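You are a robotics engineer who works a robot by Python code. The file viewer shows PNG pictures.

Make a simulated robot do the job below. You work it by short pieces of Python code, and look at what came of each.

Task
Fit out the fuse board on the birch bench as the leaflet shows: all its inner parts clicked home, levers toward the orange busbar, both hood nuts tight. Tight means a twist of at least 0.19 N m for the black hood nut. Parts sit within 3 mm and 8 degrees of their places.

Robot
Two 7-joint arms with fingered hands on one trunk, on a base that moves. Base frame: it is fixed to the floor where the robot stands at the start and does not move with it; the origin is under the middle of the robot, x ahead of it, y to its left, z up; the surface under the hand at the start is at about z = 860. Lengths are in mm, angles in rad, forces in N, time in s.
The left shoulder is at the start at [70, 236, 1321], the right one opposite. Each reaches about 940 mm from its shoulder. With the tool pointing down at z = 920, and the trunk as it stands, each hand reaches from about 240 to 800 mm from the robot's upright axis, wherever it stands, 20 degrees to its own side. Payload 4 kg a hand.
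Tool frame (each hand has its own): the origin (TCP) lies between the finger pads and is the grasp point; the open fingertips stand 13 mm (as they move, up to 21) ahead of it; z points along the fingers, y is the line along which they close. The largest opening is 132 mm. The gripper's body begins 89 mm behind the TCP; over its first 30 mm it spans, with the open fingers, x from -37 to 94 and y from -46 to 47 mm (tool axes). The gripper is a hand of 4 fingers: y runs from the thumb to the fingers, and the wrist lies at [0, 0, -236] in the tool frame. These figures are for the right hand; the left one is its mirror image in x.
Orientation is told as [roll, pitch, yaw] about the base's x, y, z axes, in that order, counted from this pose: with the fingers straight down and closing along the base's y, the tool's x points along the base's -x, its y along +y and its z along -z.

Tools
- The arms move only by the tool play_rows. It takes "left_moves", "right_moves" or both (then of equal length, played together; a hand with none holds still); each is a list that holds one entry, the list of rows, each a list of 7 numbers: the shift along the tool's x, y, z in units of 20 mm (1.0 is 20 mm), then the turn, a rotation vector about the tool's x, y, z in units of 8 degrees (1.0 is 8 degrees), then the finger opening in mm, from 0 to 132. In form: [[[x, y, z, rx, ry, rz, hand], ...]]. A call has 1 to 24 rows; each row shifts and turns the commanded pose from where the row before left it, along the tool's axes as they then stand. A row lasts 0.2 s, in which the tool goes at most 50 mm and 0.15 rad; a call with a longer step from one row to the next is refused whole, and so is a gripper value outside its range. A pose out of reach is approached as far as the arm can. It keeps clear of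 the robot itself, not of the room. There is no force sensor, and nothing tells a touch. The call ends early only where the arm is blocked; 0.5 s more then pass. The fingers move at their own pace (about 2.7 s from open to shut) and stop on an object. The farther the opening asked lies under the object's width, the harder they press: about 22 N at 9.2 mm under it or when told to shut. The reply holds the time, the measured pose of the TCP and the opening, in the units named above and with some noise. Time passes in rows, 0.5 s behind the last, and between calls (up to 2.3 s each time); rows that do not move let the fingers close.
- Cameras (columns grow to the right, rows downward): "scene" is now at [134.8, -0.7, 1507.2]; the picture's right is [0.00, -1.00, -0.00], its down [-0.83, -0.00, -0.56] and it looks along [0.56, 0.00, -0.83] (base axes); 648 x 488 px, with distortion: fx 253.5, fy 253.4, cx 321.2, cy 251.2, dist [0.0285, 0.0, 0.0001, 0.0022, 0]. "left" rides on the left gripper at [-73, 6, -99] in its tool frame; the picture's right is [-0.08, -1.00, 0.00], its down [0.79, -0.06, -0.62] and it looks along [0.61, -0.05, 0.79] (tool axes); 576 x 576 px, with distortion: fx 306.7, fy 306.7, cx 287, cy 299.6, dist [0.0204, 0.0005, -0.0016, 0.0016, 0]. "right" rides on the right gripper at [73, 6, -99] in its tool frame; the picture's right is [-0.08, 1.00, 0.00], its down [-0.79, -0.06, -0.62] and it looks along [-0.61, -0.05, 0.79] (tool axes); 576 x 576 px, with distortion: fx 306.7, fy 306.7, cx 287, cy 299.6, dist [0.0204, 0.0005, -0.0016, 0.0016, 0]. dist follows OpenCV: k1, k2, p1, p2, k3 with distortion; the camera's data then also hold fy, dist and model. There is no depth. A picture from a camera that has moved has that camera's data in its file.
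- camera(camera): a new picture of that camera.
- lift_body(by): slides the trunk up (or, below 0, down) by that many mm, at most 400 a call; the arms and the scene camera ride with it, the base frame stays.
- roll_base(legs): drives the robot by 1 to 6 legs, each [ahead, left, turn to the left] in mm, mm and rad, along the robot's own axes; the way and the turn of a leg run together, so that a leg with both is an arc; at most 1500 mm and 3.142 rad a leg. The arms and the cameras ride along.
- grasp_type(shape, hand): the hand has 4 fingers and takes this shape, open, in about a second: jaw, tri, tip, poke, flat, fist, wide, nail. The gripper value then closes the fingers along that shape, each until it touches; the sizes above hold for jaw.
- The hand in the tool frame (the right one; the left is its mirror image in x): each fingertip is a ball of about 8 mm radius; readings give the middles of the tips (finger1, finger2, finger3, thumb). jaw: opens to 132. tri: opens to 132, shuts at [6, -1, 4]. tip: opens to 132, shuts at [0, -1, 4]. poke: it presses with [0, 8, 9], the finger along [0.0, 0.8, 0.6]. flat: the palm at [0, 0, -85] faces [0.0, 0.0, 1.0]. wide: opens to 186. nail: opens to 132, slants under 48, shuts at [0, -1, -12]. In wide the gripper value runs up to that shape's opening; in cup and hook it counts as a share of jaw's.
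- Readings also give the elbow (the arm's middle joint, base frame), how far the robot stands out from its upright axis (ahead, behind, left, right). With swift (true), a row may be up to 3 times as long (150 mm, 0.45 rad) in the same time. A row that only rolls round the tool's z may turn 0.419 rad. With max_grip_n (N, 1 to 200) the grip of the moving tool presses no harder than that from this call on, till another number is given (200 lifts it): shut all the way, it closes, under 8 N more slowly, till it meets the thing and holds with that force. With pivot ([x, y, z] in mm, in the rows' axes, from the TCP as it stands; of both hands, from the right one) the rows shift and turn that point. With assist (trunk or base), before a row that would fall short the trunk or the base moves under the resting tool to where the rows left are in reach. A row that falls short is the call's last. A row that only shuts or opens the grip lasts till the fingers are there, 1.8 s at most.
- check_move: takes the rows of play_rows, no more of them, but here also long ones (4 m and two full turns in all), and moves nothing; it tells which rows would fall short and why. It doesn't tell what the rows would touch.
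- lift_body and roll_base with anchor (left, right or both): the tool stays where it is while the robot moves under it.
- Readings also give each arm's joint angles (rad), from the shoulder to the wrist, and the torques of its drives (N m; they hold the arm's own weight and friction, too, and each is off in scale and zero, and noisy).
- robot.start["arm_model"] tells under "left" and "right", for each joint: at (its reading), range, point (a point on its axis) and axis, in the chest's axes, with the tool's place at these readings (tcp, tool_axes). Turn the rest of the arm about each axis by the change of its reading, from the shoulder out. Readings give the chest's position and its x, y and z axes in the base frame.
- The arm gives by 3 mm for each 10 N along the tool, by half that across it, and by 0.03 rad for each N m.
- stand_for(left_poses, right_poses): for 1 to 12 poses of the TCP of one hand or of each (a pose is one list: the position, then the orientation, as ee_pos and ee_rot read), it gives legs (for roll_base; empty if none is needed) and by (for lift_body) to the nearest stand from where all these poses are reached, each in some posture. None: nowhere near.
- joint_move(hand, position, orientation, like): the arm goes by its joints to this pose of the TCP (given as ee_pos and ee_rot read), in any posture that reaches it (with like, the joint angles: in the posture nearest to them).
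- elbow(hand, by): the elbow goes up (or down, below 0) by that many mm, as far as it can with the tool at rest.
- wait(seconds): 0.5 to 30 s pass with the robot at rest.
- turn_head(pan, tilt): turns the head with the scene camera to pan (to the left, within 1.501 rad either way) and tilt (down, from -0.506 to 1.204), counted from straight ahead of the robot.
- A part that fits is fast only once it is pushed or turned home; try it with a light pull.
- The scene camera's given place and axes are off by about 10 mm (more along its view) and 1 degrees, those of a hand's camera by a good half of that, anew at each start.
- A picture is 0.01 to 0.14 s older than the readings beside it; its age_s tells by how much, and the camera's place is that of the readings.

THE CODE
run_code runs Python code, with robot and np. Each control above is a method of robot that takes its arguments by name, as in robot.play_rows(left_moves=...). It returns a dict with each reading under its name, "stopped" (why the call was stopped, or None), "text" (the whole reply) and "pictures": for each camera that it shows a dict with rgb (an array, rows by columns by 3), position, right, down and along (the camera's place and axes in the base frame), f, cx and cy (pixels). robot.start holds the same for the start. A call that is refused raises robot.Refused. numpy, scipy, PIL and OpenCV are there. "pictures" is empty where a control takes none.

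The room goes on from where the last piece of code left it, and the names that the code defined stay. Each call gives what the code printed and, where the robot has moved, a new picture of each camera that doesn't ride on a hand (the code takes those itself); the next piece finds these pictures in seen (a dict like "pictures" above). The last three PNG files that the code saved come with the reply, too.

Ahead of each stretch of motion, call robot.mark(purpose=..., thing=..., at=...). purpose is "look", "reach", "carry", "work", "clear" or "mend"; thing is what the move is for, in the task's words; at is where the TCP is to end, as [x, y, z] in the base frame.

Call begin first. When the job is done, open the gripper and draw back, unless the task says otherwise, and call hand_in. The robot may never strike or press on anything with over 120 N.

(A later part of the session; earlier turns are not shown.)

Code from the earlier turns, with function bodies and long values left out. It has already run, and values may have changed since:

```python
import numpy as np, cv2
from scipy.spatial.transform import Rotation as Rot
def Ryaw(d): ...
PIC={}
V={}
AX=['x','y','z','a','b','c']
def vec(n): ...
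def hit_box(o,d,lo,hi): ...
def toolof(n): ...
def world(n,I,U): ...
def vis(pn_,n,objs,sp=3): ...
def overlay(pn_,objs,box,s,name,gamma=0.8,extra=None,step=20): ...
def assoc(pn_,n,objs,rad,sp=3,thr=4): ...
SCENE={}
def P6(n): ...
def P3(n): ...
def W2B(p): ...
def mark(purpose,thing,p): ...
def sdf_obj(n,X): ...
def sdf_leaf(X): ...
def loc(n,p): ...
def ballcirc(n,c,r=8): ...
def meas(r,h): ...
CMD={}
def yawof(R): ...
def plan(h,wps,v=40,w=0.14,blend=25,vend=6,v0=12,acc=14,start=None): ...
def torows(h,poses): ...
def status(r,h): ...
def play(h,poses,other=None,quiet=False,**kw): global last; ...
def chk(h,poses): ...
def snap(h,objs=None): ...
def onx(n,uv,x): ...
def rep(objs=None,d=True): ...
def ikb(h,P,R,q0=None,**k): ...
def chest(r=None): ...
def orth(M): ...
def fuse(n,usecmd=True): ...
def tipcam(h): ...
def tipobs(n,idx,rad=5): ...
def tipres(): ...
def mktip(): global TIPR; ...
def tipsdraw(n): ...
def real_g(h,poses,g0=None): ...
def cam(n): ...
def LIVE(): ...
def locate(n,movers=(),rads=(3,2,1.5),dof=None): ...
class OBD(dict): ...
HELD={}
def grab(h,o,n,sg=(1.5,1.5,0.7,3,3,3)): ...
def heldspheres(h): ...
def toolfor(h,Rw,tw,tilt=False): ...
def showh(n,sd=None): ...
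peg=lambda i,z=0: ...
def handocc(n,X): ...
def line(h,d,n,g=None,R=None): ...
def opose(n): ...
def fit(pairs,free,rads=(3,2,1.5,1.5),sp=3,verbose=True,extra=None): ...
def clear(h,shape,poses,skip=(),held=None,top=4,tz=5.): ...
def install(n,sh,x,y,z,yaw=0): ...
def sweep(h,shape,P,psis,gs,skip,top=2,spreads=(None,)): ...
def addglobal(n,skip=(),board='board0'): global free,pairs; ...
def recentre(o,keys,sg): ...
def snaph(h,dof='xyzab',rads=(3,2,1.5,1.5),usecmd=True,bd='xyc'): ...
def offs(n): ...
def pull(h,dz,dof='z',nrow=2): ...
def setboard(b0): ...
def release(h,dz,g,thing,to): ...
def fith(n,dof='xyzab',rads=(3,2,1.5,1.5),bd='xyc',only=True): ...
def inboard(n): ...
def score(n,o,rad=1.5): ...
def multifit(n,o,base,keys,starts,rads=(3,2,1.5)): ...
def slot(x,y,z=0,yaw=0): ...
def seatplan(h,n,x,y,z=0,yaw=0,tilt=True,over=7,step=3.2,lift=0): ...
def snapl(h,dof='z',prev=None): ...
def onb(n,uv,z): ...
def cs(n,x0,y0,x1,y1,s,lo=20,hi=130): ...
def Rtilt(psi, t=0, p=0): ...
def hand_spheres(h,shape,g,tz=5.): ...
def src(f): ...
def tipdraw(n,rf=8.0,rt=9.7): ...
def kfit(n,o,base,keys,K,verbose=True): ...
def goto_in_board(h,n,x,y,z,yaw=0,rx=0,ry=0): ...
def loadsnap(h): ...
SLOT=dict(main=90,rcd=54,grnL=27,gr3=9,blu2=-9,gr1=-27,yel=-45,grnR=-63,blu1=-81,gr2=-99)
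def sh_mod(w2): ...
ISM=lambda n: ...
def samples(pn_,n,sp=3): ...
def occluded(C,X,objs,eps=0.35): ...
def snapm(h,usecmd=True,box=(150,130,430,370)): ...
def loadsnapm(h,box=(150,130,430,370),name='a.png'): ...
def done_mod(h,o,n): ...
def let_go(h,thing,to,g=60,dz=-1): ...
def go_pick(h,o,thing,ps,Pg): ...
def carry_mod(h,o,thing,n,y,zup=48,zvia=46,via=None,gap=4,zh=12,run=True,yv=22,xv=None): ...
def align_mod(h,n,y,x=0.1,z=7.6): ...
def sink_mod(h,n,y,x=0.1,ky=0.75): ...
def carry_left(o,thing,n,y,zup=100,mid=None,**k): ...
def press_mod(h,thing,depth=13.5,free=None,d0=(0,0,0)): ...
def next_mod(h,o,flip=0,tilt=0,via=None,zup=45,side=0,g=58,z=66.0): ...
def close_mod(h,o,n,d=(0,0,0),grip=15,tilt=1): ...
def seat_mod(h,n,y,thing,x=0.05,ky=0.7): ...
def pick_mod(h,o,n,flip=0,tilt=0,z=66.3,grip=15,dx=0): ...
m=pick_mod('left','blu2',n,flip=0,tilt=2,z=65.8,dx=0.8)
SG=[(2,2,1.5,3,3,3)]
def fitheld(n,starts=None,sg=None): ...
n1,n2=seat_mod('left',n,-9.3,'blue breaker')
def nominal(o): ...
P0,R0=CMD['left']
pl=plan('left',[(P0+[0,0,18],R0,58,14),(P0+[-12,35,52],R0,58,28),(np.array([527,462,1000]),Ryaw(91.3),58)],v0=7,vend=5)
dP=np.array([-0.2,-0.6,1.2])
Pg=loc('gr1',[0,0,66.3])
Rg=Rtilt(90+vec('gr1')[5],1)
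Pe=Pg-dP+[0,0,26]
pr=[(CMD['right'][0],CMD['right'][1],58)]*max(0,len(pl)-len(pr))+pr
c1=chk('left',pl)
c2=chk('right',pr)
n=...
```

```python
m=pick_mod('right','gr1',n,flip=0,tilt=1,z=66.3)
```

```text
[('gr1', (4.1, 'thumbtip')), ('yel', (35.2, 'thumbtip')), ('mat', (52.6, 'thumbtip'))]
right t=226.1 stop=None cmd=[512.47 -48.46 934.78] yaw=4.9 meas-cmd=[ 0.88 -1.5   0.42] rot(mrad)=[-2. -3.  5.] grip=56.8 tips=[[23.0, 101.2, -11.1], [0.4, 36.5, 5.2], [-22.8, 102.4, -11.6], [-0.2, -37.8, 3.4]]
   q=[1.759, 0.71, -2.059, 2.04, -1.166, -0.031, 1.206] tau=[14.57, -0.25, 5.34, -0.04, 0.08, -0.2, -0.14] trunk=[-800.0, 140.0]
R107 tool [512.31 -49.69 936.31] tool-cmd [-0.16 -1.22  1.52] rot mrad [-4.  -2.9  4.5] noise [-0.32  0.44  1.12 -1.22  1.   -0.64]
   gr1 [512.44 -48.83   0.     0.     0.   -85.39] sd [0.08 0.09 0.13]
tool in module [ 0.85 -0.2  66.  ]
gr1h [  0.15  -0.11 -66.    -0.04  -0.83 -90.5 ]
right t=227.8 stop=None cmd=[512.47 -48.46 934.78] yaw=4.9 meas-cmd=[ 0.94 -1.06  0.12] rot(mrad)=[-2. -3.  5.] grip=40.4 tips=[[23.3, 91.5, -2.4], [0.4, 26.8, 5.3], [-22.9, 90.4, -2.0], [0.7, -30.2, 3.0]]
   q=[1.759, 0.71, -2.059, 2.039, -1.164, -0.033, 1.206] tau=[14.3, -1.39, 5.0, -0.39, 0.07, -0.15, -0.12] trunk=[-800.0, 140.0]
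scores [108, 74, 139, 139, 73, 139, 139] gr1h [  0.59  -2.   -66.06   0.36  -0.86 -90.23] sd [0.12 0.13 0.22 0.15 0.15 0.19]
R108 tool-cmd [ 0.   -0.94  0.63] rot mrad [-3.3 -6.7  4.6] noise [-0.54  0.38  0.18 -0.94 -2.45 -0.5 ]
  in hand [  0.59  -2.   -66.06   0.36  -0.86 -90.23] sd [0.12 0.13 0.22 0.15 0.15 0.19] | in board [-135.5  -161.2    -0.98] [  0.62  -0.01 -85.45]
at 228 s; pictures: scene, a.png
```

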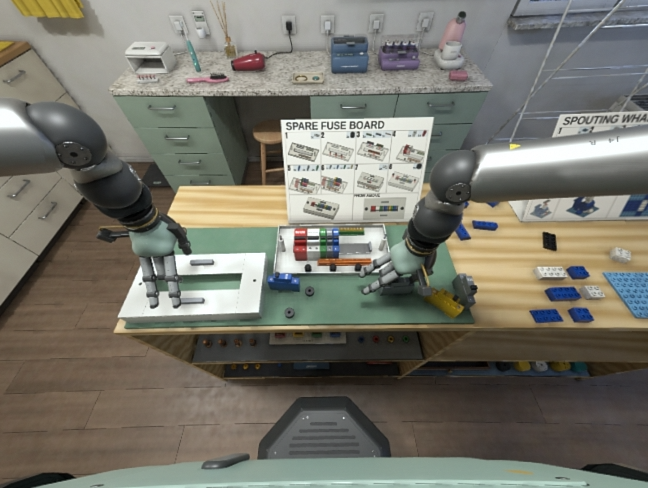

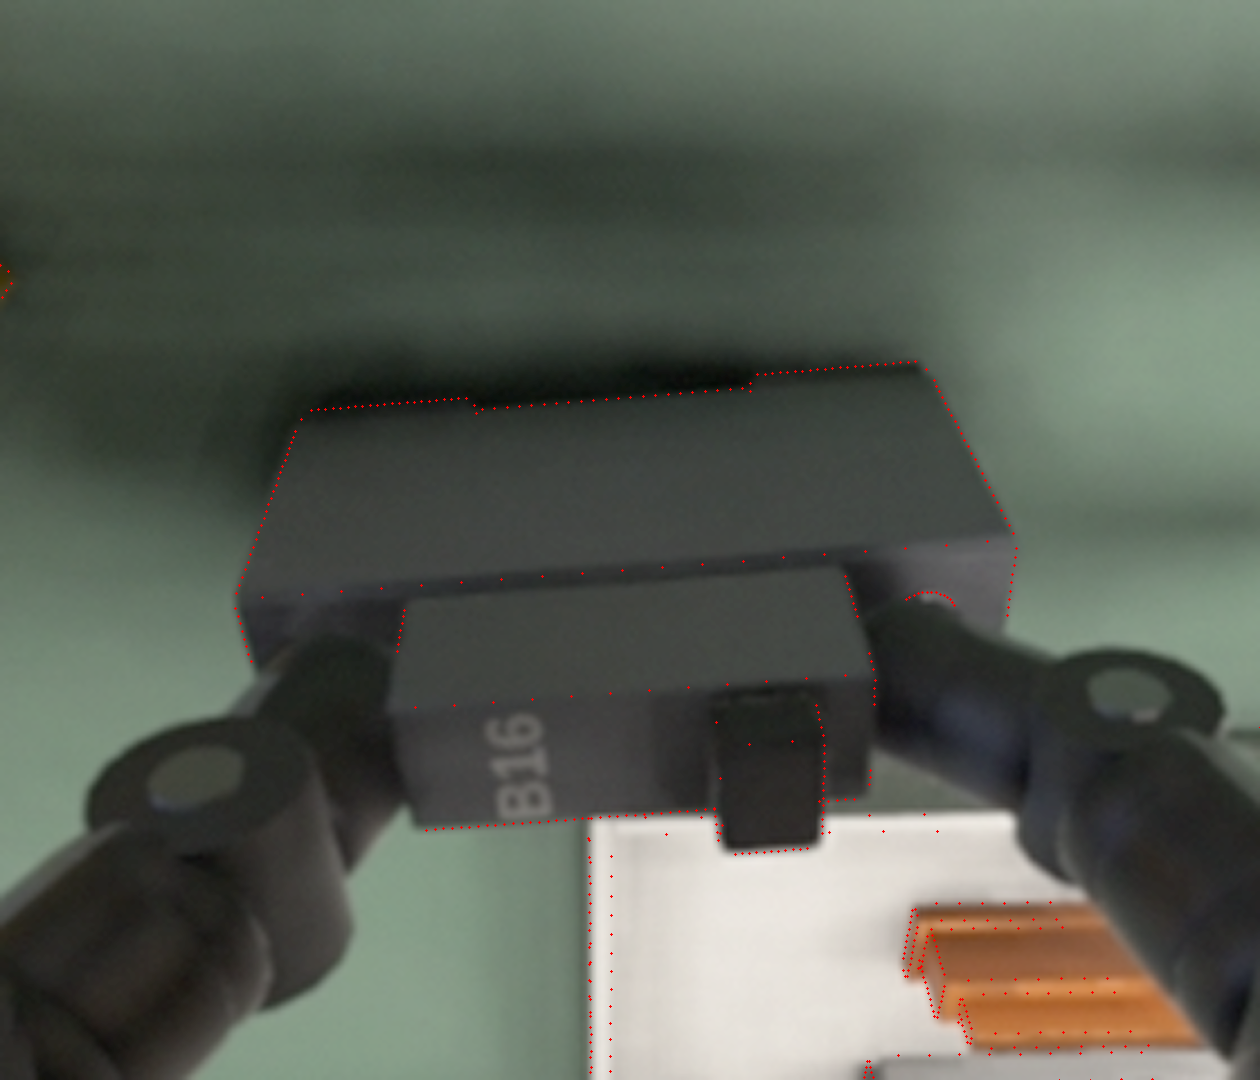

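```python
def fit_mod(h,o,thing,m,**k):
    y=SLOT[o]; n=carry_mod(h,o,thing,m,y,**k)
    if not isinstance(n,str): return n,None,None
    p,e=inboard(n)
    if abs(p[0])>3 or abs(p[1]-(y-4))>3.2 or abs(e).max()>3: print('STOP AT HOVER'); return n,None,None
    n=align_mod(h,n,y-0.2,x=0.1)
    return (n,)+seat_mod(h,n,y-0.15,thing,x=0.1)
n,n1,n2=fit_mod('right','gr1','grey breaker',m)
```

```text
18
[('busI', (26.3, 'held')), ('board', (29.3, 'held')), ('capP2', (32.1, 'held')), ('yel', (35.3, 'held')), ('capP1', (77.2, 'held'))]
[('busI', (3.8, 'held')), ('blu2I', (4.5, 'held')), ('board', (5.8, 'held')), ('gbarI', (15.4, 'held')), ('gr3I', (22.5, 'held'))]
[('busI', (20.8, 'held')), ('capP2', (24.8, 'held')), ('board', (26.5, 'held')), ('blu2I', (30.2, 'held'))]
every row is in reach
right fingertips at the last pose, as now bent (base frame): [[547.0, -116.0, 958.0], [615.0, -113
right t=232.0 stop=None cmd=[647.99  81.05 953.18] yaw=90.6 meas-cmd=[ 0.36 -0.29  1.82] rot(mrad)=[-1.  2.  4.] grip=40.4 tips=[[23.3, 90.1, -2.1], [0.4, 26.8, 5.3], [-23.1, 79.7, 2.8], [0.7, -30.2, 3.0]]
   q=[1.82, 0.145, -2.185, 1.382, -1.052, 0.356, -0.326] tau=[18.66, 0.62, 4.47, -3.28, -0.03, -0.09, -0.01] trunk=[-800.0, 140.0]
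board [649.4  111.83   0.     0.     0.     0.57]
scores [152, 152, 152, 122, 152, 122, 152] gr1h [  0.65  -1.98 -66.2    0.84  -0.85 -90.59] sd [0.11 0.11 0.19 0.15 0.12 0.17]
R109 tool-cmd [ 0.07 -0.01  1.66] rot mrad [-1.1  1.5  4.9] noise [-0.15 -0.02  0.73 -1.38  0.5   0.04]
  in hand [  0.65  -1.98 -66.2    0.84  -0.85 -90.59] sd [0.11 0.11 0.19 0.15 0.12 0.17] | in board [ -0.76 -30.6   18.3 ] [ 0.41  0.09 -0.32]
shift [ 0.72  3.88 -4.22] turn deg [-0.41 -0.09  0.32]
right t=233.0 stop=None cmd=[648.71  84.93 948.96] yaw=90.9 meas-cmd=[-1.03  1.18  2.74] rot(mrad)=[-3.  4. -1.] grip=40.4 tips=[[23.3, 90.1, -2.1], [0.4, 26.8, 5.3], [-23.1, 79.7, 2.8], [0.7, -30.2, 3.0]]
   q=[1.812, 0.122, -2.189, 1.358, -1.058, 0.36, -0.328] tau=[18.64, 0.68, 4.36, -3.08, -0.02, -0.18, -0.11] trunk=[-800.0, 140.0]
board [648.62 112.15   0.     0.     0.     0.24]
scores [158, 159, 159, 160, 159, 158, 159] gr1h [  0.3   -1.94 -66.28   0.51  -0.81 -90.79] sd [0.11 0.11 0.19 0.14 0.13 0.17]
R110 tool-cmd [-0.55  0.49  1.86] rot mrad [-4.6  5.3 -0.6] noise [ 0.08 -0.03  0.53 -2.42  1.76 -0.  ]
  in hand [  0.3   -1.94 -66.28   0.51  -0.81 -90.79] sd [0.11 0.11 0.19 0.14 0.13 0.17] | in board [  0.12 -27.61  14.21] [-0.54  0.26 -0.17]
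left over -0.017448901637521885 0.4612671910210189 [-0.54  0.26 -0.17]
right t=233.9 stop=None cmd=[648.7   85.26 944.55] yaw=90.9 meas-cmd=[-0.05  0.12  1.35] rot(mrad)=[-3.  4. -1.] grip=40.4 tips=[[23.3, 90.1, -2.1], [0.4, 26.8, 5.3], [-23.1, 79.7, 2.8], [0.7, -30.2, 3.0]]
   q=[1.805, 0.12, -2.192, 1.354, -1.052, 0.354, -0.328] tau=[18.23, 0.42, 4.44, -3.39, 0.09, -0.15, -0.17] trunk=[-800.0, 140.0]
board [649.42 111.24   0.     0.     0.     0.28]
scores [160, 160, 160, 158, 160, 160, 160] gr1h [  0.55  -2.11 -65.85   0.31  -1.02 -90.48] sd [0.12 0.11 0.2  0.15 0.13 0.16]
R111 tool-cmd [ 0.4  -0.78  1.99] rot mrad [-4.5  5.  -0.4] noise [-0.08  0.1   0.34 -1.71  1.58  0.03]
  in hand [  0.55  -2.11 -65.85   0.31  -1.02 -90.48] sd [0.12 0.11 0.2  0.15 0.13 0.16] | in board [  0.43 -27.38  10.34] [-0.72  0.04  0.11]
right t=235.1 stop=None cmd=[648.7   85.26 931.21] yaw=90.9 meas-cmd=[-0.2   0.6  13.19] rot(mrad)=[-0. -8. -3.] grip=40.9 tips=[[23.3, 90.1, -2.1], [0.1, 28.4, 4.4], [-23.1, 79.7, 2.8], [-0.8, -29.1, 3.0]]
   q=[1.792, 0.119, -2.192, 1.344, -1.047, 0.344, -0.33] tau=[8.63, -1.4, 1.4, -1.09, 0.8, -0.2, -0.2] trunk=[-800.0, 140.0]
scores [139, 139, 122, 139, 113, 139, 113] gr1h [  1.04  -0.89 -64.45   0.87  -0.53 -90.38] sd [0.14 0.12 0.21 0.18 0.13 0.18]
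R112 tool-cmd [ 0.77 -0.9  12.49] rot mrad [-2.4 -4.9 -2.4] noise [ 0.76 -0.51 -0.28 -2.35  2.18  0.71]
  in hand [  1.04  -0.89 -64.45   0.87  -0.53 -90.38] sd [0.14 0.12 0.21 0.18 0.13 0.18] | in board [  0.25 -26.87   8.92] [-0.04 -0.04  0.08]
right t=236.0 stop=None cmd=[648.7   85.26 946.3 ] yaw=90.9 meas-cmd=[-0.43 -0.   -1.1 ] rot(mrad)=[-5.  5.  0.] grip=39.8 tips=[[23.3, 90.1, -2.1], [0.0, 27.1, 5.2], [-23.1, 79.7, 2.8], [0.5, -29.7, 2.1]]
   q=[1.801, 0.124, -2.187, 1.356, -1.058, 0.353, -0.33] tau=[21.18, 1.39, 5.37, -3.23, -0.25, -0.06, -0.06] trunk=[-800.0, 140.0]
scores [149, 120, 149, 114, 149, 114, 149] gr1h [  1.36  -2.23 -66.13   1.11  -1.19 -90.53] sd [0.13 0.11 0.21 0.18 0.13 0.17]
R113 tool-cmd [ 0.16 -1.06 -0.73] rot mrad [-5.1  7.  -0.4] noise [ 0.29 -0.95  0.45 -2.37  1.91 -0.41]
  in hand [  1.36  -2.23 -66.13   1.11  -1.19 -90.53] sd [0.13 0.11 0.21 0.18 0.13 0.17] | in board [  0.17 -26.89   9.08] [ 0.04 -0.02  0.06]
at 236 s; pictures: scene, a.png, b.png
```

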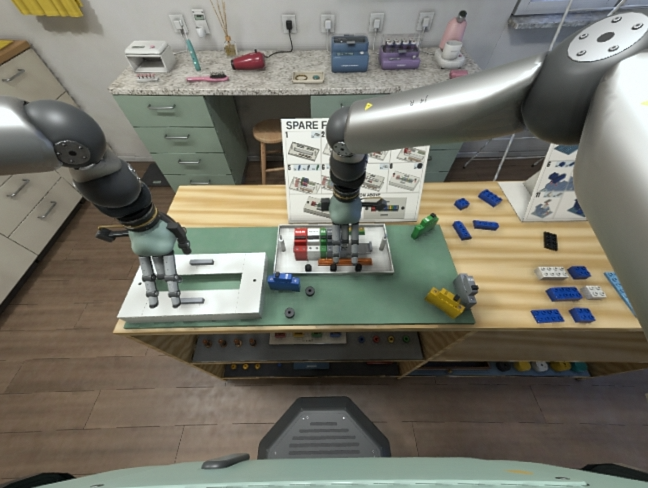

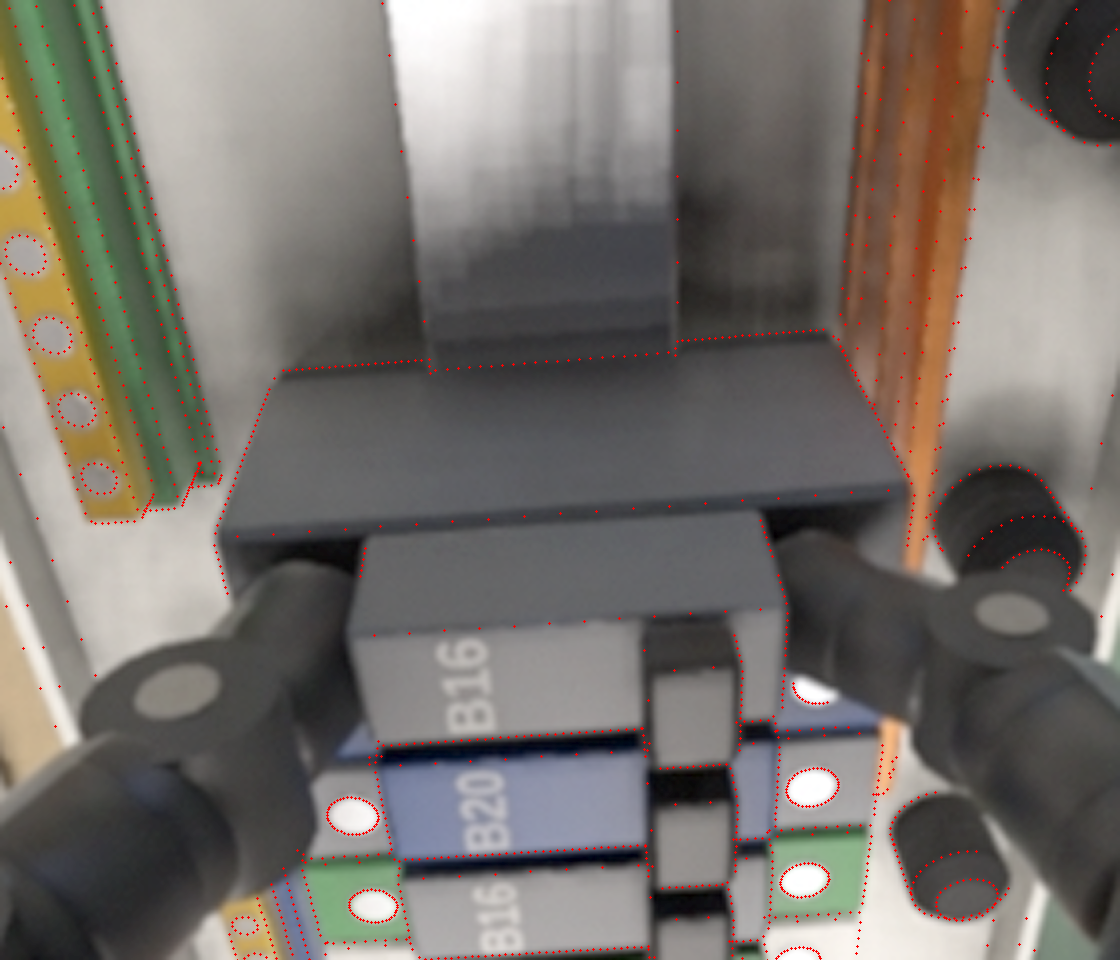

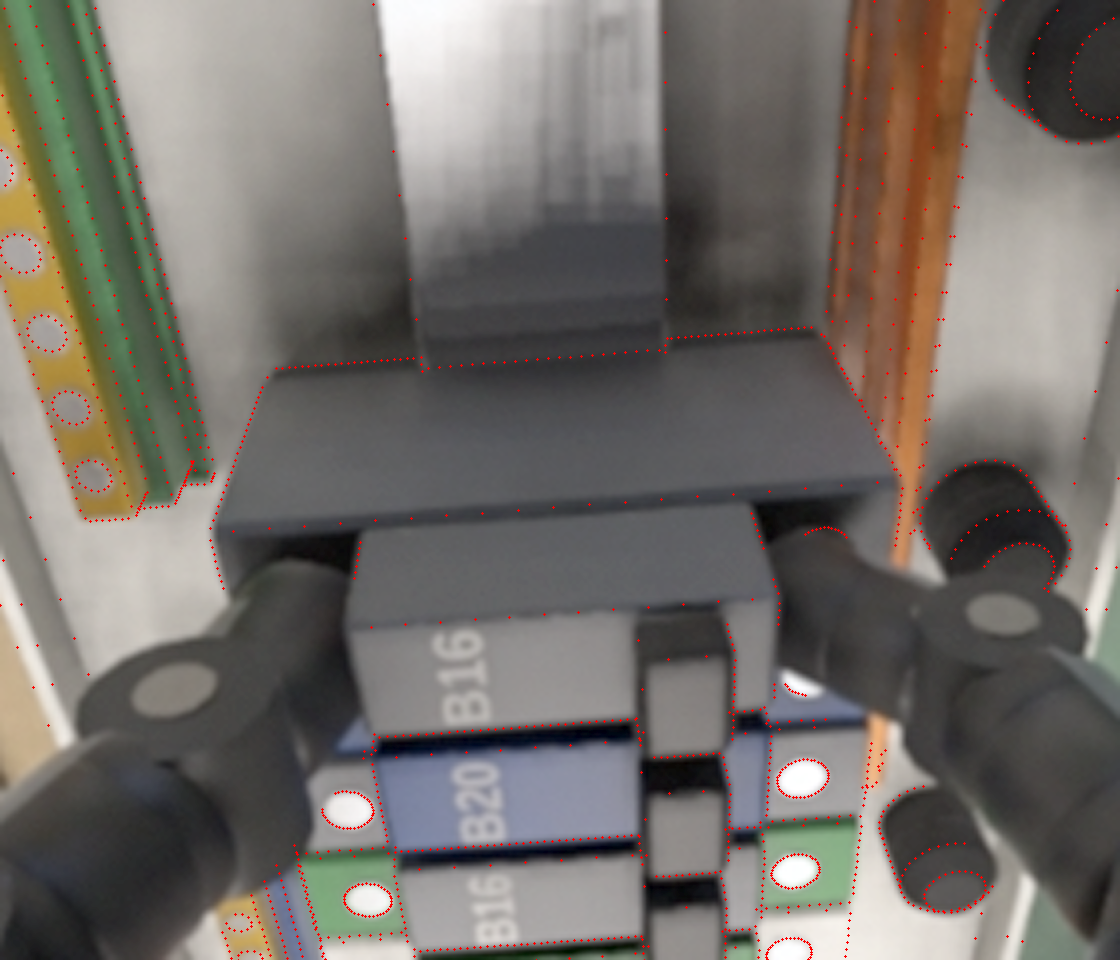

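```python
def step_next(h,prev,pthing,n2,o,thing,flip=0,tilt=1,**k):
    done_mod(h,prev,n2); nominal(prev)
    let_go(h,pthing,CMD[h][0]+[0,0,45],g=58)
    ps,Pg,ok=next_mod(h,o,flip=flip,tilt=tilt,z=66.3,**k)
    if ok: return go_pick(h,o,thing,ps,Pg)
    print('NOT GONE')
n=step_next('right','gr1','grey breaker',n2,'yel','yellow breaker')
```

```text
gr1I [  0.17 -26.89   9.08   0.04  -0.02   0.06]
opened 57.7 [[22.7, 101.6, -11.6], [0.0, 37.6, 4.4], [-23.4, 98.3, -8.9], [-0.2, -39.3, 3.7]]
13
[('gr1I', (13.3, 'thumbtip')), ('yel', (15.2, 'midtip')), ('blu2I', (18.5, 'thumbtip')), ('gr3I', (31.6, 'thumbtip'))]
[('gr1I', (13.3, 'thumbtip')), ('yel', (15.2, 'midtip')), ('blu2I', (18.5, 'thumbtip')), ('gr3I', (31.6, 'thumbtip'))]
every row is in reach
right fingertips at the last pose, as now bent (base frame): [[324.0, -367.0, 
right t=241.0 stop=None cmd=[ 470.97 -157.83  961.41] yaw=138.3 meas-cmd=[-1.47 -2.2   0.89] rot(mrad)=[-4. -5. -2.] grip=57.6 tips=[[22.7, 101.6, -11.6], [0.0, 37.6, 4.4], [-23.1, 99.7, -10.0], [-0.2, -39.3, 3.7]]
   q=[1.991, 1.018, -2.253, 2.204, -1.203, -0.01, -1.293] tau=[10.92, -4.7, 4.69, -0.65, -0.05, -0.21, -0.03] trunk=[-800.0, 140.0]
R114 tool [ 471.36 -160.58  962.72] tool-cmd [ 0.39 -2.75  1.3 ] rot mrad [-3.3 -6.4 -0.6] noise [ 1.06 -1.52  0.87 -0.35 -2.06  0.06]
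   yel [ 471.27 -157.79    0.      0.      0.     48.38] sd [0.07 0.08 0.14]
at 241 s; pictures: scene, a.png
```

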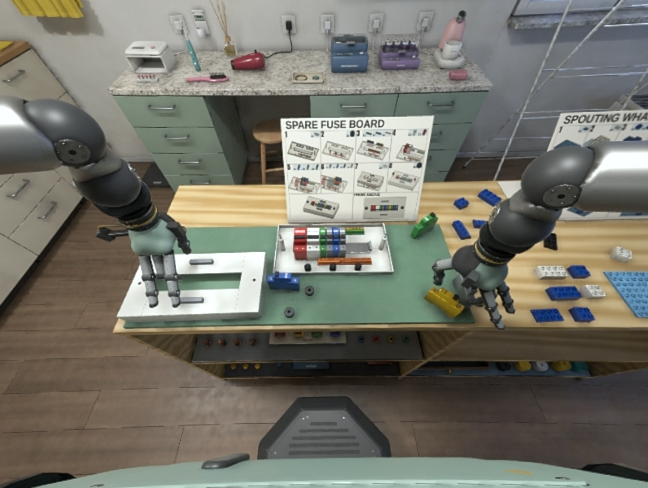

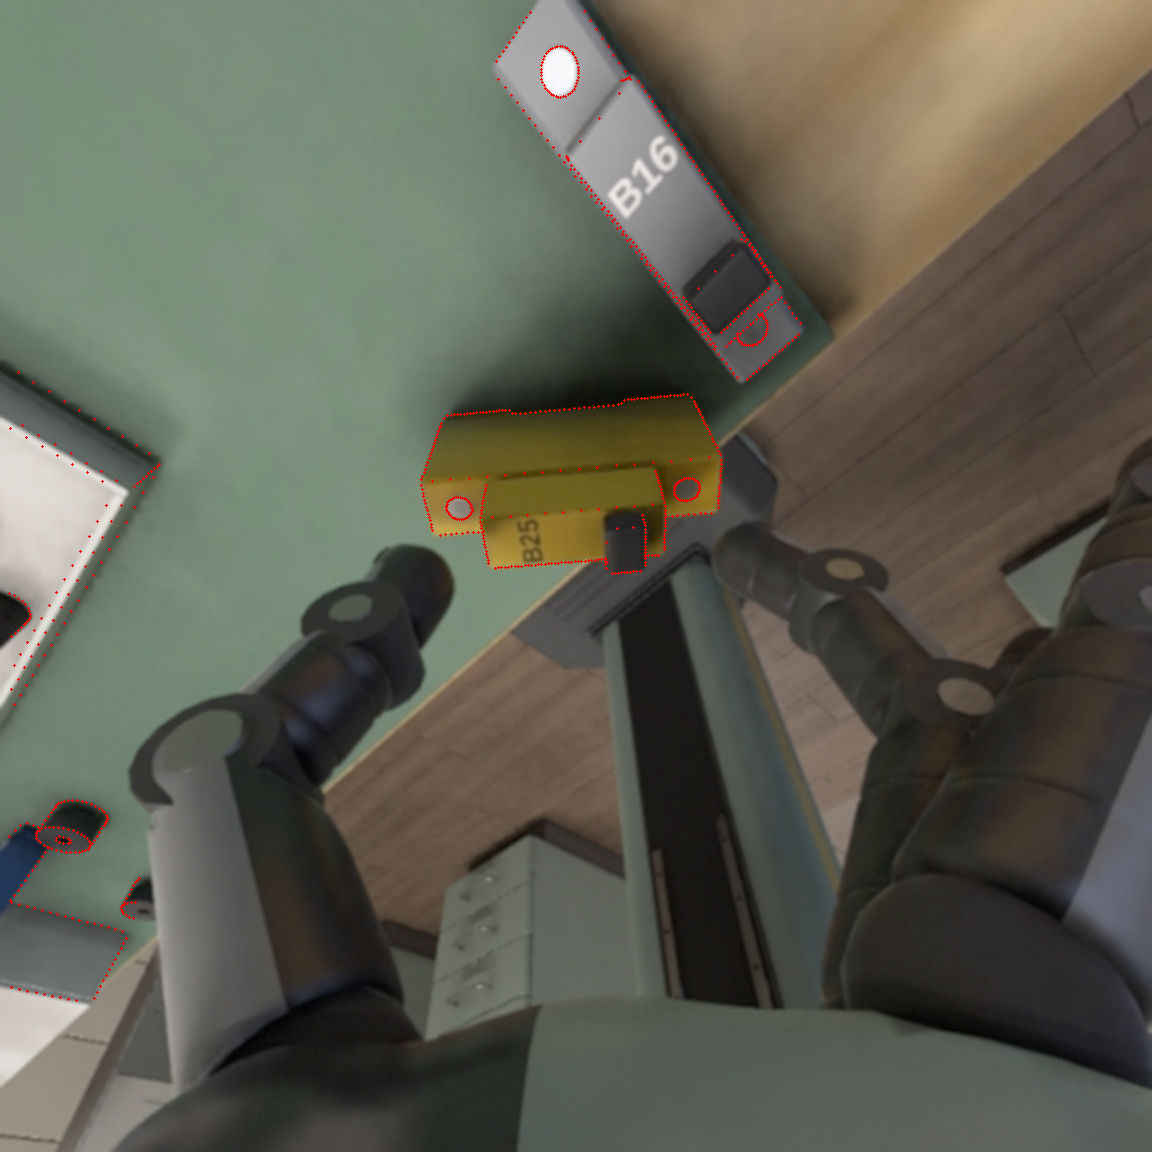

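```python
m=pick_mod('right','yel',n,flip=0,tilt=1,z=66.3,dx=-0.6)
```

```text
[('yel', (4.0, 'thumbtip')), ('gr2', (22.7, 'midtip')), ('mat', (52.6, 'thumbtip'))]
right t=242.0 stop=None cmd=[ 470.49 -155.48  935.31] yaw=138.4 meas-cmd=[-0.23 -1.37  1.39] rot(mrad)=[ 3.  0. -1.] grip=57.6 tips=[[22.7, 101.6, -11.6], [0.0, 37.6, 4.4], [-23.1, 99.7, -10.0], [-0.2, -39.3, 3.7]]
   q=[1.866, 1.018, -2.194, 2.161, -1.19, -0.063, -1.323] tau=[11.93, -2.28, 4.86, -0.1, -0.06, -0.16, -0.14] trunk=[-800.0, 140.0]
R115 tool [ 471.26 -156.44  936.55] tool-cmd [ 0.77 -0.95  1.24] rot mrad [ 1.2 -1.7 -1.8] noise [ 0.94 -0.04  0.39 -0.87 -1.52 -0.81]
   yel [ 471.19 -156.74    0.      0.      0.     48.09] sd [0.07 0.09 0.15]
tool in module [ 0.26  0.15 66.23]
yelh [ -0.58  -0.88 -66.23  -0.37  -0.99 -90.22]
right t=243.7 stop=None cmd=[ 470.49 -155.48  935.31] yaw=138.4 meas-cmd=[ 0.09 -1.37  1.09] rot(mrad)=[ 3.  0. -1.] grip=39.8 tips=[[23.1, 89.4, -2.4], [0.4, 26.3, 4.7], [-22.3, 90.0, -2.1], [0.3, -29.2, 3.2]]
   q=[1.864, 1.018, -2.196, 2.161, -1.189, -0.065, -1.323] tau=[11.78, -2.91, 4.68, -0.24, -0.12, -0.17, -0.09] trunk=[-800.0, 140.0]
scores [147, 147, 147, 147, 75, 147, 147] yelh [ -0.25  -1.52 -65.52   0.03  -0.83 -89.99] sd [0.11 0.14 0.21 0.14 0.17 0.19]
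R116 tool-cmd [ 0.79 -0.94  0.62] rot mrad [ 2.9 -0.9 -2.8] noise [ 0.82 -0.22 -0.16  0.57 -0.57 -1.61]
  in hand [ -0.25  -1.52 -65.52   0.03  -0.83 -89.99] sd [0.11 0.14 0.21 0.14 0.17 0.19] | in board [-179.34 -266.27    0.08] [ 0.5   0.11 48.  ]
at 244 s; pictures: scene, a.png
```

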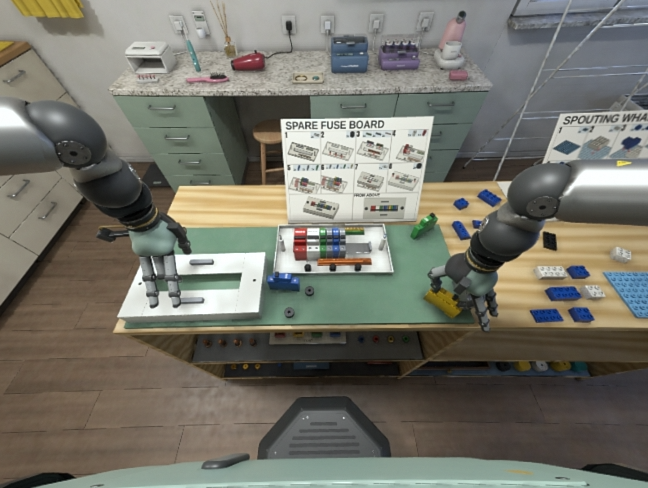

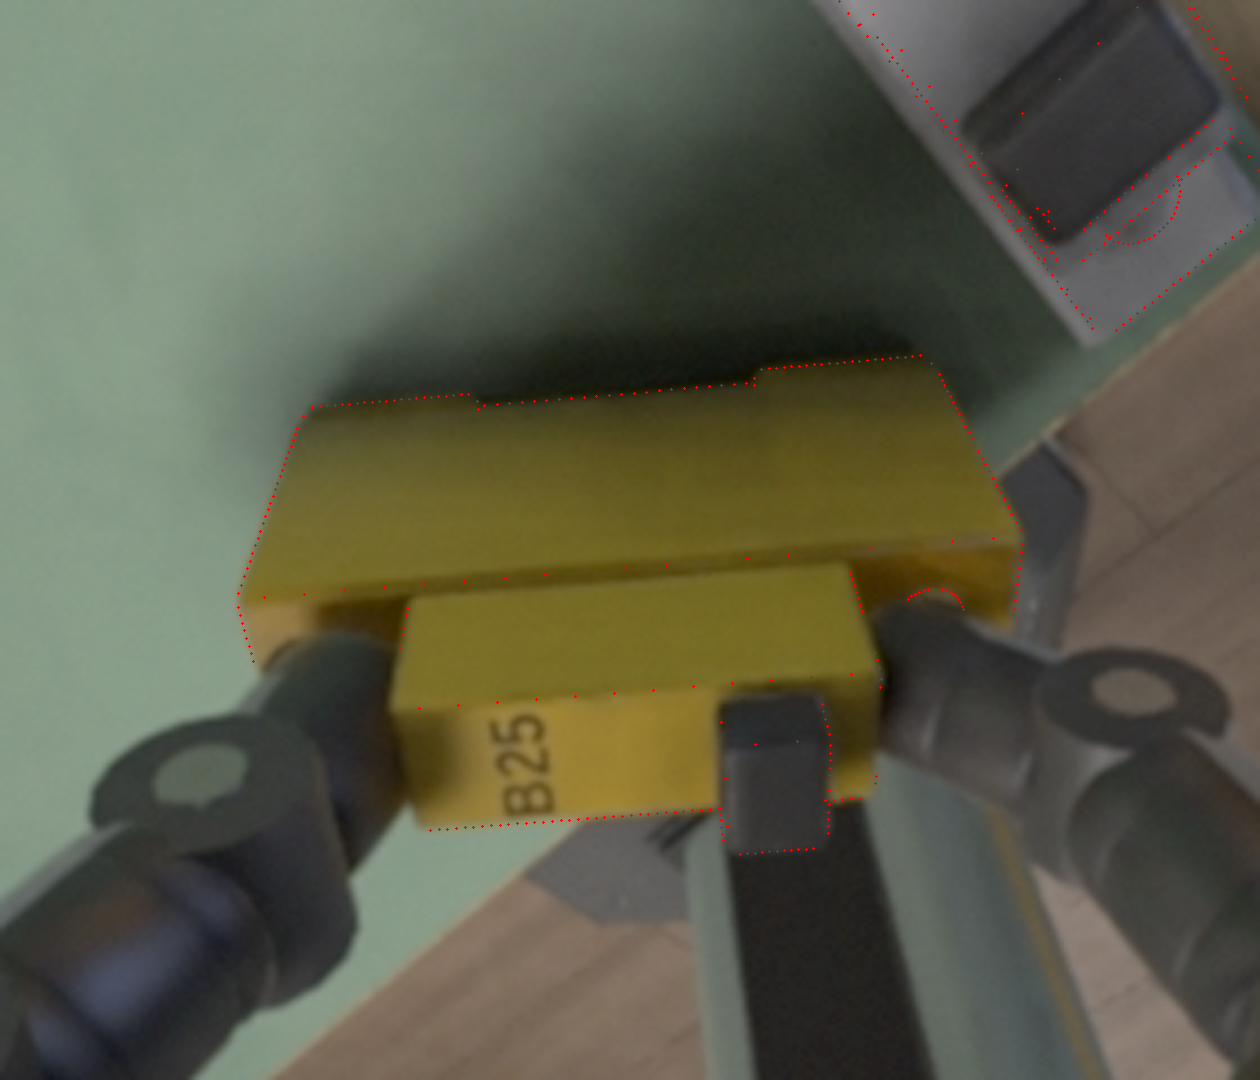

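```python
n,n1,n2=fit_mod('right','yel','yellow breaker',m)
```

```text
14
[('gr2', (20.9, 'held')), ('board', (23.0, 'held')), ('busI', (24.2, 'held')), ('capP2', (51.2, 'held')), ('gr1I', (75.3, 'held'))]
[('busI', (3.8, 'held')), ('gr1I', (4.5, 'held')), ('board', (5.8, 'held')), ('gbarI', (15.4, 'held')), ('capP2', (21.2, 'held'))]
[('busI', (22.1, 'held')), ('board', (23.0, 'held')), ('capP2', (25.7, 'held')), ('gr2', (28.4, 'held'))]
every row is in reach
right fingertips at the last pose, as now bent (base frame): [[544.0, -133.0, 957.0], [611.0, -130
right t=247.1 stop=None cmd=[649.88  63.13 952.63] yaw=90.3 meas-cmd=[-1.09  0.87  0.67] rot(mrad)=[8. 2. 8.] grip=39.8 tips=[[22.2, 77.7, 4.3], [0.4, 26.3, 4.7], [-23.4, 78.5, 3.8], [0.3, -29.2, 3.2]]
   q=[1.738, 0.236, -2.037, 1.375, -1.182, 0.251, -0.428] tau=[18.92, 0.88, 4.99, -1.92, -0.06, -0.25, -0.03] trunk=[-800.0, 140.0]
board [648.96 111.93   0.     0.     0.     0.3 ]
scores [163, 163, 163, 131, 163, 131, 163] yelh [ -0.27  -1.67 -65.53   0.49  -0.94 -89.82] sd [0.11 0.11 0.19 0.15 0.12 0.17]
R117 tool-cmd [-0.74 -0.2   1.63] rot mrad [4.  0.9 8.2] noise [ 0.05 -0.07  0.9  -2.44  0.67 -0.03]
  in hand [ -0.27  -1.67 -65.53   0.49  -0.94 -89.82] sd [0.11 0.11 0.19 0.15 0.12 0.17] | in board [  0.59 -49.05  18.39] [ 0.69 -0.07  0.61]
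shift [-0.44  4.64 -4.32] turn deg [-0.69  0.06 -0.61]
right t=248.2 stop=None cmd=[649.44  67.77 948.31] yaw=89.7 meas-cmd=[-1.21 -0.38  1.99] rot(mrad)=[-0. -1. -0.] grip=39.8 tips=[[22.2, 77.7, 4.3], [0.4, 26.3, 4.7], [-23.4, 78.5, 3.8], [0.3, -29.2, 3.2]]
   q=[1.73, 0.208, -2.039, 1.353, -1.194, 0.248, -0.405] tau=[18.58, -0.05, 4.76, -2.69, 0.01, -0.05, -0.13] trunk=[-800.0, 140.0]
board [649.03 111.61   0.     0.     0.     0.26]
scores [142, 142, 142, 125, 141, 139, 141] yelh [ -0.71  -1.39 -65.9    0.04  -0.73 -90.35] sd [0.13 0.12 0.2  0.17 0.13 0.18]
R118 tool-cmd [-0.8  -0.12  2.21] rot mrad [-3.   0.5  1. ] noise [-0.01  0.03  1.37 -1.94  1.73  0.01]
  in hand [ -0.71  -1.39 -65.9    0.04  -0.73 -90.35] sd [0.13 0.12 0.2  0.17 0.13 0.18] | in board [ -0.27 -45.7   14.32] [-0.86  0.18 -0.9 ]
left over 0.3696727205734056 0.5505086336436094 [-0.86  0.18 -0.9 ]
NOT SUNK
at 248 s; pictures: scene, a.png
```

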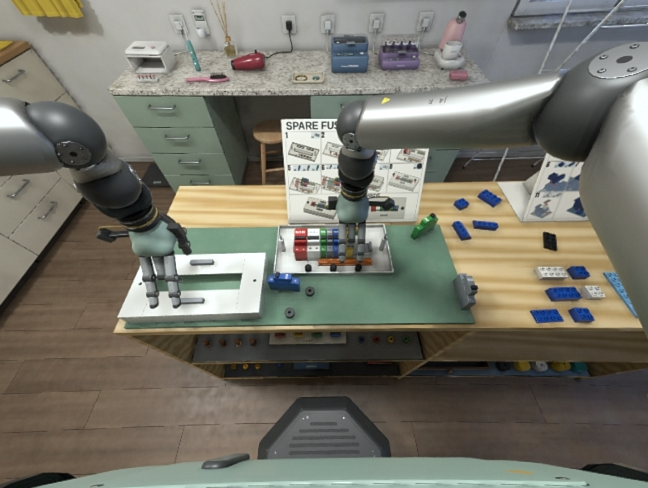

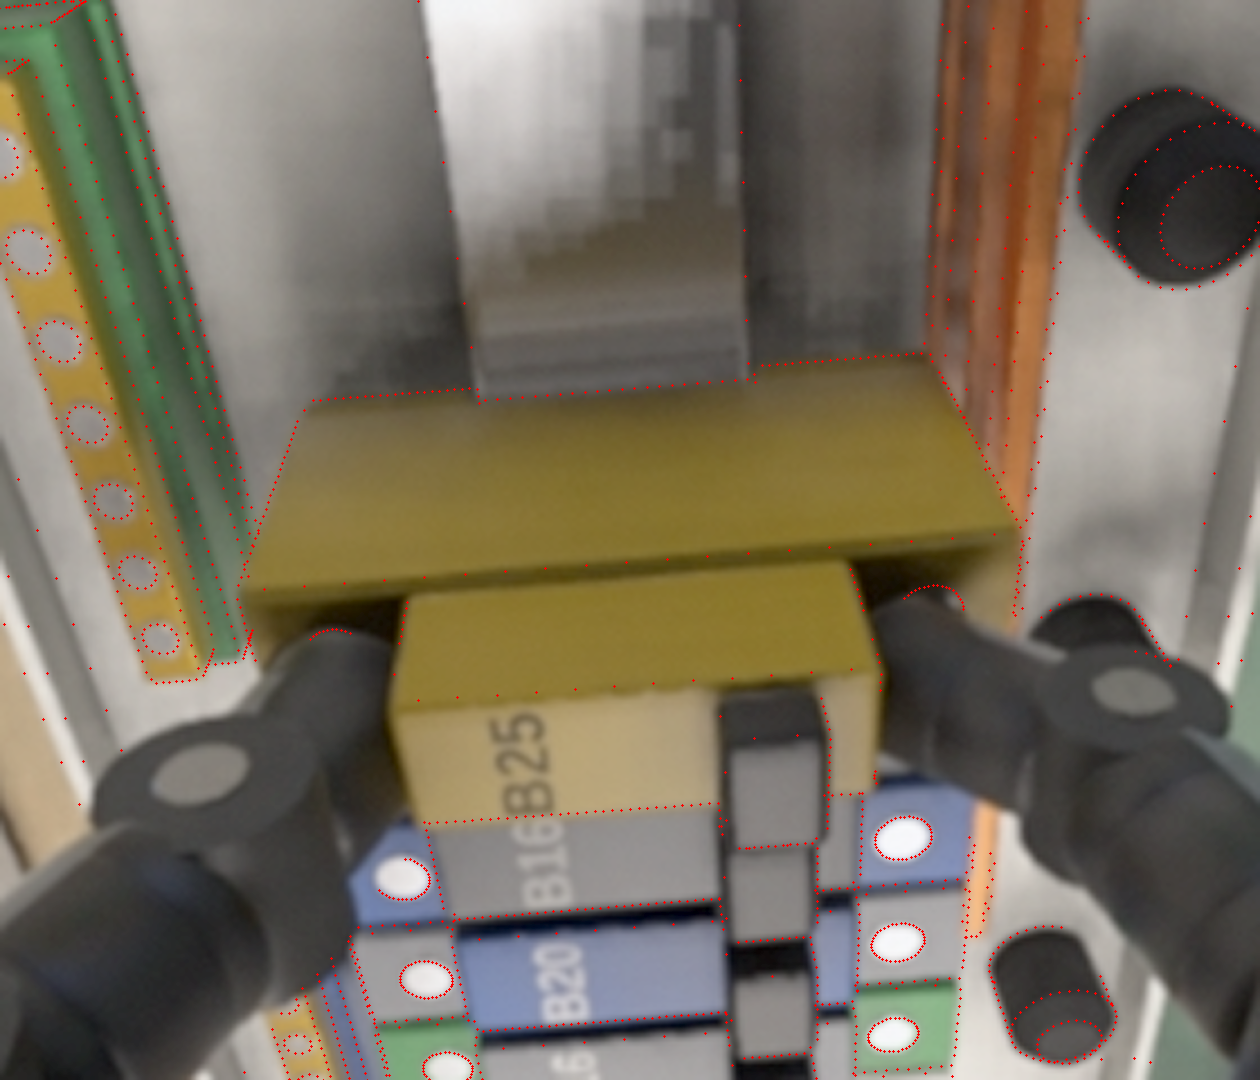

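```python
def corr_pose(h,n,x,y,z,kr=0.55,kx=1,ky=1):
    p,e=inboard(n); Rb,tb=opose('board'); Rt,Pt=toolof(n); Ro,to=opose(f'{HELD[h]}@{n}'); P0,R0=PIC[n]['cmd']
    dR=Rb@Rot.from_euler('xyz',-kr*e,degrees=True).as_matrix()@Rb.T
    # turn about a point 20 mm above the foot
    c=to+Ro@np.array([0,0,20.]); cb=Rb.T@(c-tb); d=Rb@np.array([kx*(x-p[0]) if kr==0 else kx*(x-0.5*(p[0]+cb[0])),ky*(y-cb[1]),V['bF']+z-p[2]])
    P1=P0+d+(dR@(Pt-c)-(Pt-c)); print('shift',P1-CMD[h][0],'turn',(-kr*e).round(2)); return P1,dR@R0
def align_mod(h,n,y,x=0.1,z=7.6):
    P1,R1=corr_pose(h,n,x,y,z); P0=CMD[h][0]; Pm=P1+[0,-0.3*(P1-P0)[1],0.35*(P0-P1)[2]]
    play(h,[(0.5*(P0+Pm),R1,0),(Pm,R1,0),(P1+[0,0,0.6],R1,0),(P1,R1,0)]); return snapm(h)
def sink_mod(h,n,y,x=0.1,ky=0.75):
    p,e=inboard(n); ex,ey=x-p[0],y-p[1]; print('left over',ex,ey,e)
    if abs(ex)>0.8 or abs(ey)>1.6 or abs(e[2])>1.1 or abs(e[0])>1.1: print('NOT SUNK'); return None
    P1,R1=corr_pose(h,n,x,y,3.3,kr=0.4,kx=0.6,ky=ky); P0=CMD[h][0]; dz=P0[2]-P1[2]
    play(h,[(P1+[0,0,(1-k)*dz],R1,0) for k in (0.2,0.55,1)]); return snapm(h,False)
n1,n2=seat_mod('right',n,-45.15,'yellow breaker',x=0.1)
```

```text
left over 0.3696727205734056 0.5505086336436094 [-0.86  0.18 -0.9 ]
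shift [ 0.14 -0.1  -4.53] turn [ 0.34 -0.07  0.36]
right t=249.0 stop=None cmd=[649.58  67.67 943.78] yaw=90.0 meas-cmd=[-1.65  0.99  1.82] rot(mrad)=[ 2. -0.  5.] grip=39.9 tips=[[22.2, 77.7, 4.3], [0.4, 26.3, 4.7], [-23.4, 78.5, 3.8], [0.3, -29.2, 3.2]]
   q=[1.721, 0.215, -2.04, 1.353, -1.182, 0.244, -0.417] tau=[18.16, 0.72, 4.41, -1.79, -0.11, -0.17, -0.1] trunk=[-800.0, 140.0]
board [648.32 112.15   0.     0.     0.     0.3 ]
scores [136, 136, 136, 136, 137, 136, 136] yelh [ -0.5   -1.64 -65.53  -0.29  -1.01 -89.75] sd [0.15 0.12 0.22 0.2  0.14 0.19]
R119 tool-cmd [-1.62  0.15  2.09] rot mrad [-0.6  2.6  4.8] noise [ 0.07 -0.06  0.2  -2.37  3.58 -0.04]
  in hand [ -0.5   -1.64 -65.53  -0.29  -1.01 -89.75] sd [0.15 0.12 0.22 0.2  0.14 0.19] | in board [ -0.06 -45.3   10.01] [-0.7  -0.04  0.23]
right t=250.1 stop=None cmd=[649.58  67.67 930.76] yaw=90.0 meas-cmd=[ 0.21  0.12 13.64] rot(mrad)=[ 1. -8.  4.] grip=40.6 tips=[[22.2, 77.7, 4.3], [-0.3, 27.5, 5.0], [-23.4, 78.5, 3.8], [0.3, -29.2, 3.2]]
   q=[1.714, 0.211, -2.042, 1.344, -1.175, 0.234, -0.421] tau=[8.44, -2.02, 1.28, -0.57, 0.78, 0.09, -0.15] trunk=[-800.0, 140.0]
scores [145, 145, 122, 145, 146, 145, 121] yelh [ -0.1   -0.36 -64.4    0.23  -0.4  -89.63] sd [0.15 0.12 0.21 0.2  0.13 0.19]
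R120 tool-cmd [-0.74 -0.04 12.94] rot mrad [ 0.9 -7.5  2.4] noise [-0.79  0.08 -0.33 -0.79  2.16 -1.47]
  in hand [ -0.1   -0.36 -64.4    0.23  -0.4  -89.63] sd [0.15 0.12 0.21 0.2  0.13 0.19] | in board [  0.2  -45.     8.99] [-0.1  -0.    0.22]
right t=251.0 stop=None cmd=[649.58  67.67 946.3 ] yaw=90.0 meas-cmd=[-0.25 -0.77 -0.9 ] rot(mrad)=[-1.  5.  3.] grip=39.9 tips=[[22.2, 77.7, 4.3], [0.5, 27.2, 4.8], [-23.4, 78.5, 3.8], [0.3, -29.2, 3.2]]
   q=[1.721, 0.215, -2.037, 1.353, -1.187, 0.244, -0.419] tau=[20.84, 0.91, 5.74, -2.05, -0.38, -0.04, -0.03] trunk=[-800.0, 140.0]
scores [141, 115, 141, 109, 139, 110, 140] yelh [  0.17  -1.76 -65.81   0.46  -1.17 -89.71] sd [0.17 0.12 0.22 0.21 0.13 0.19]
R121 tool-cmd [-1.26 -0.21 -1.  ] rot mrad [-1.9  5.4  4.5] noise [-0.56  0.64 -0.32 -1.22  1.09  0.28]
  in hand [  0.17  -1.76 -65.81   0.46  -1.17 -89.71] sd [0.17 0.12 0.22 0.21 0.13 0.19] | in board [  0.22 -45.08   9.17] [-0.02 -0.04  0.26]
at 251 s; pictures: scene, a.png, b.png
```

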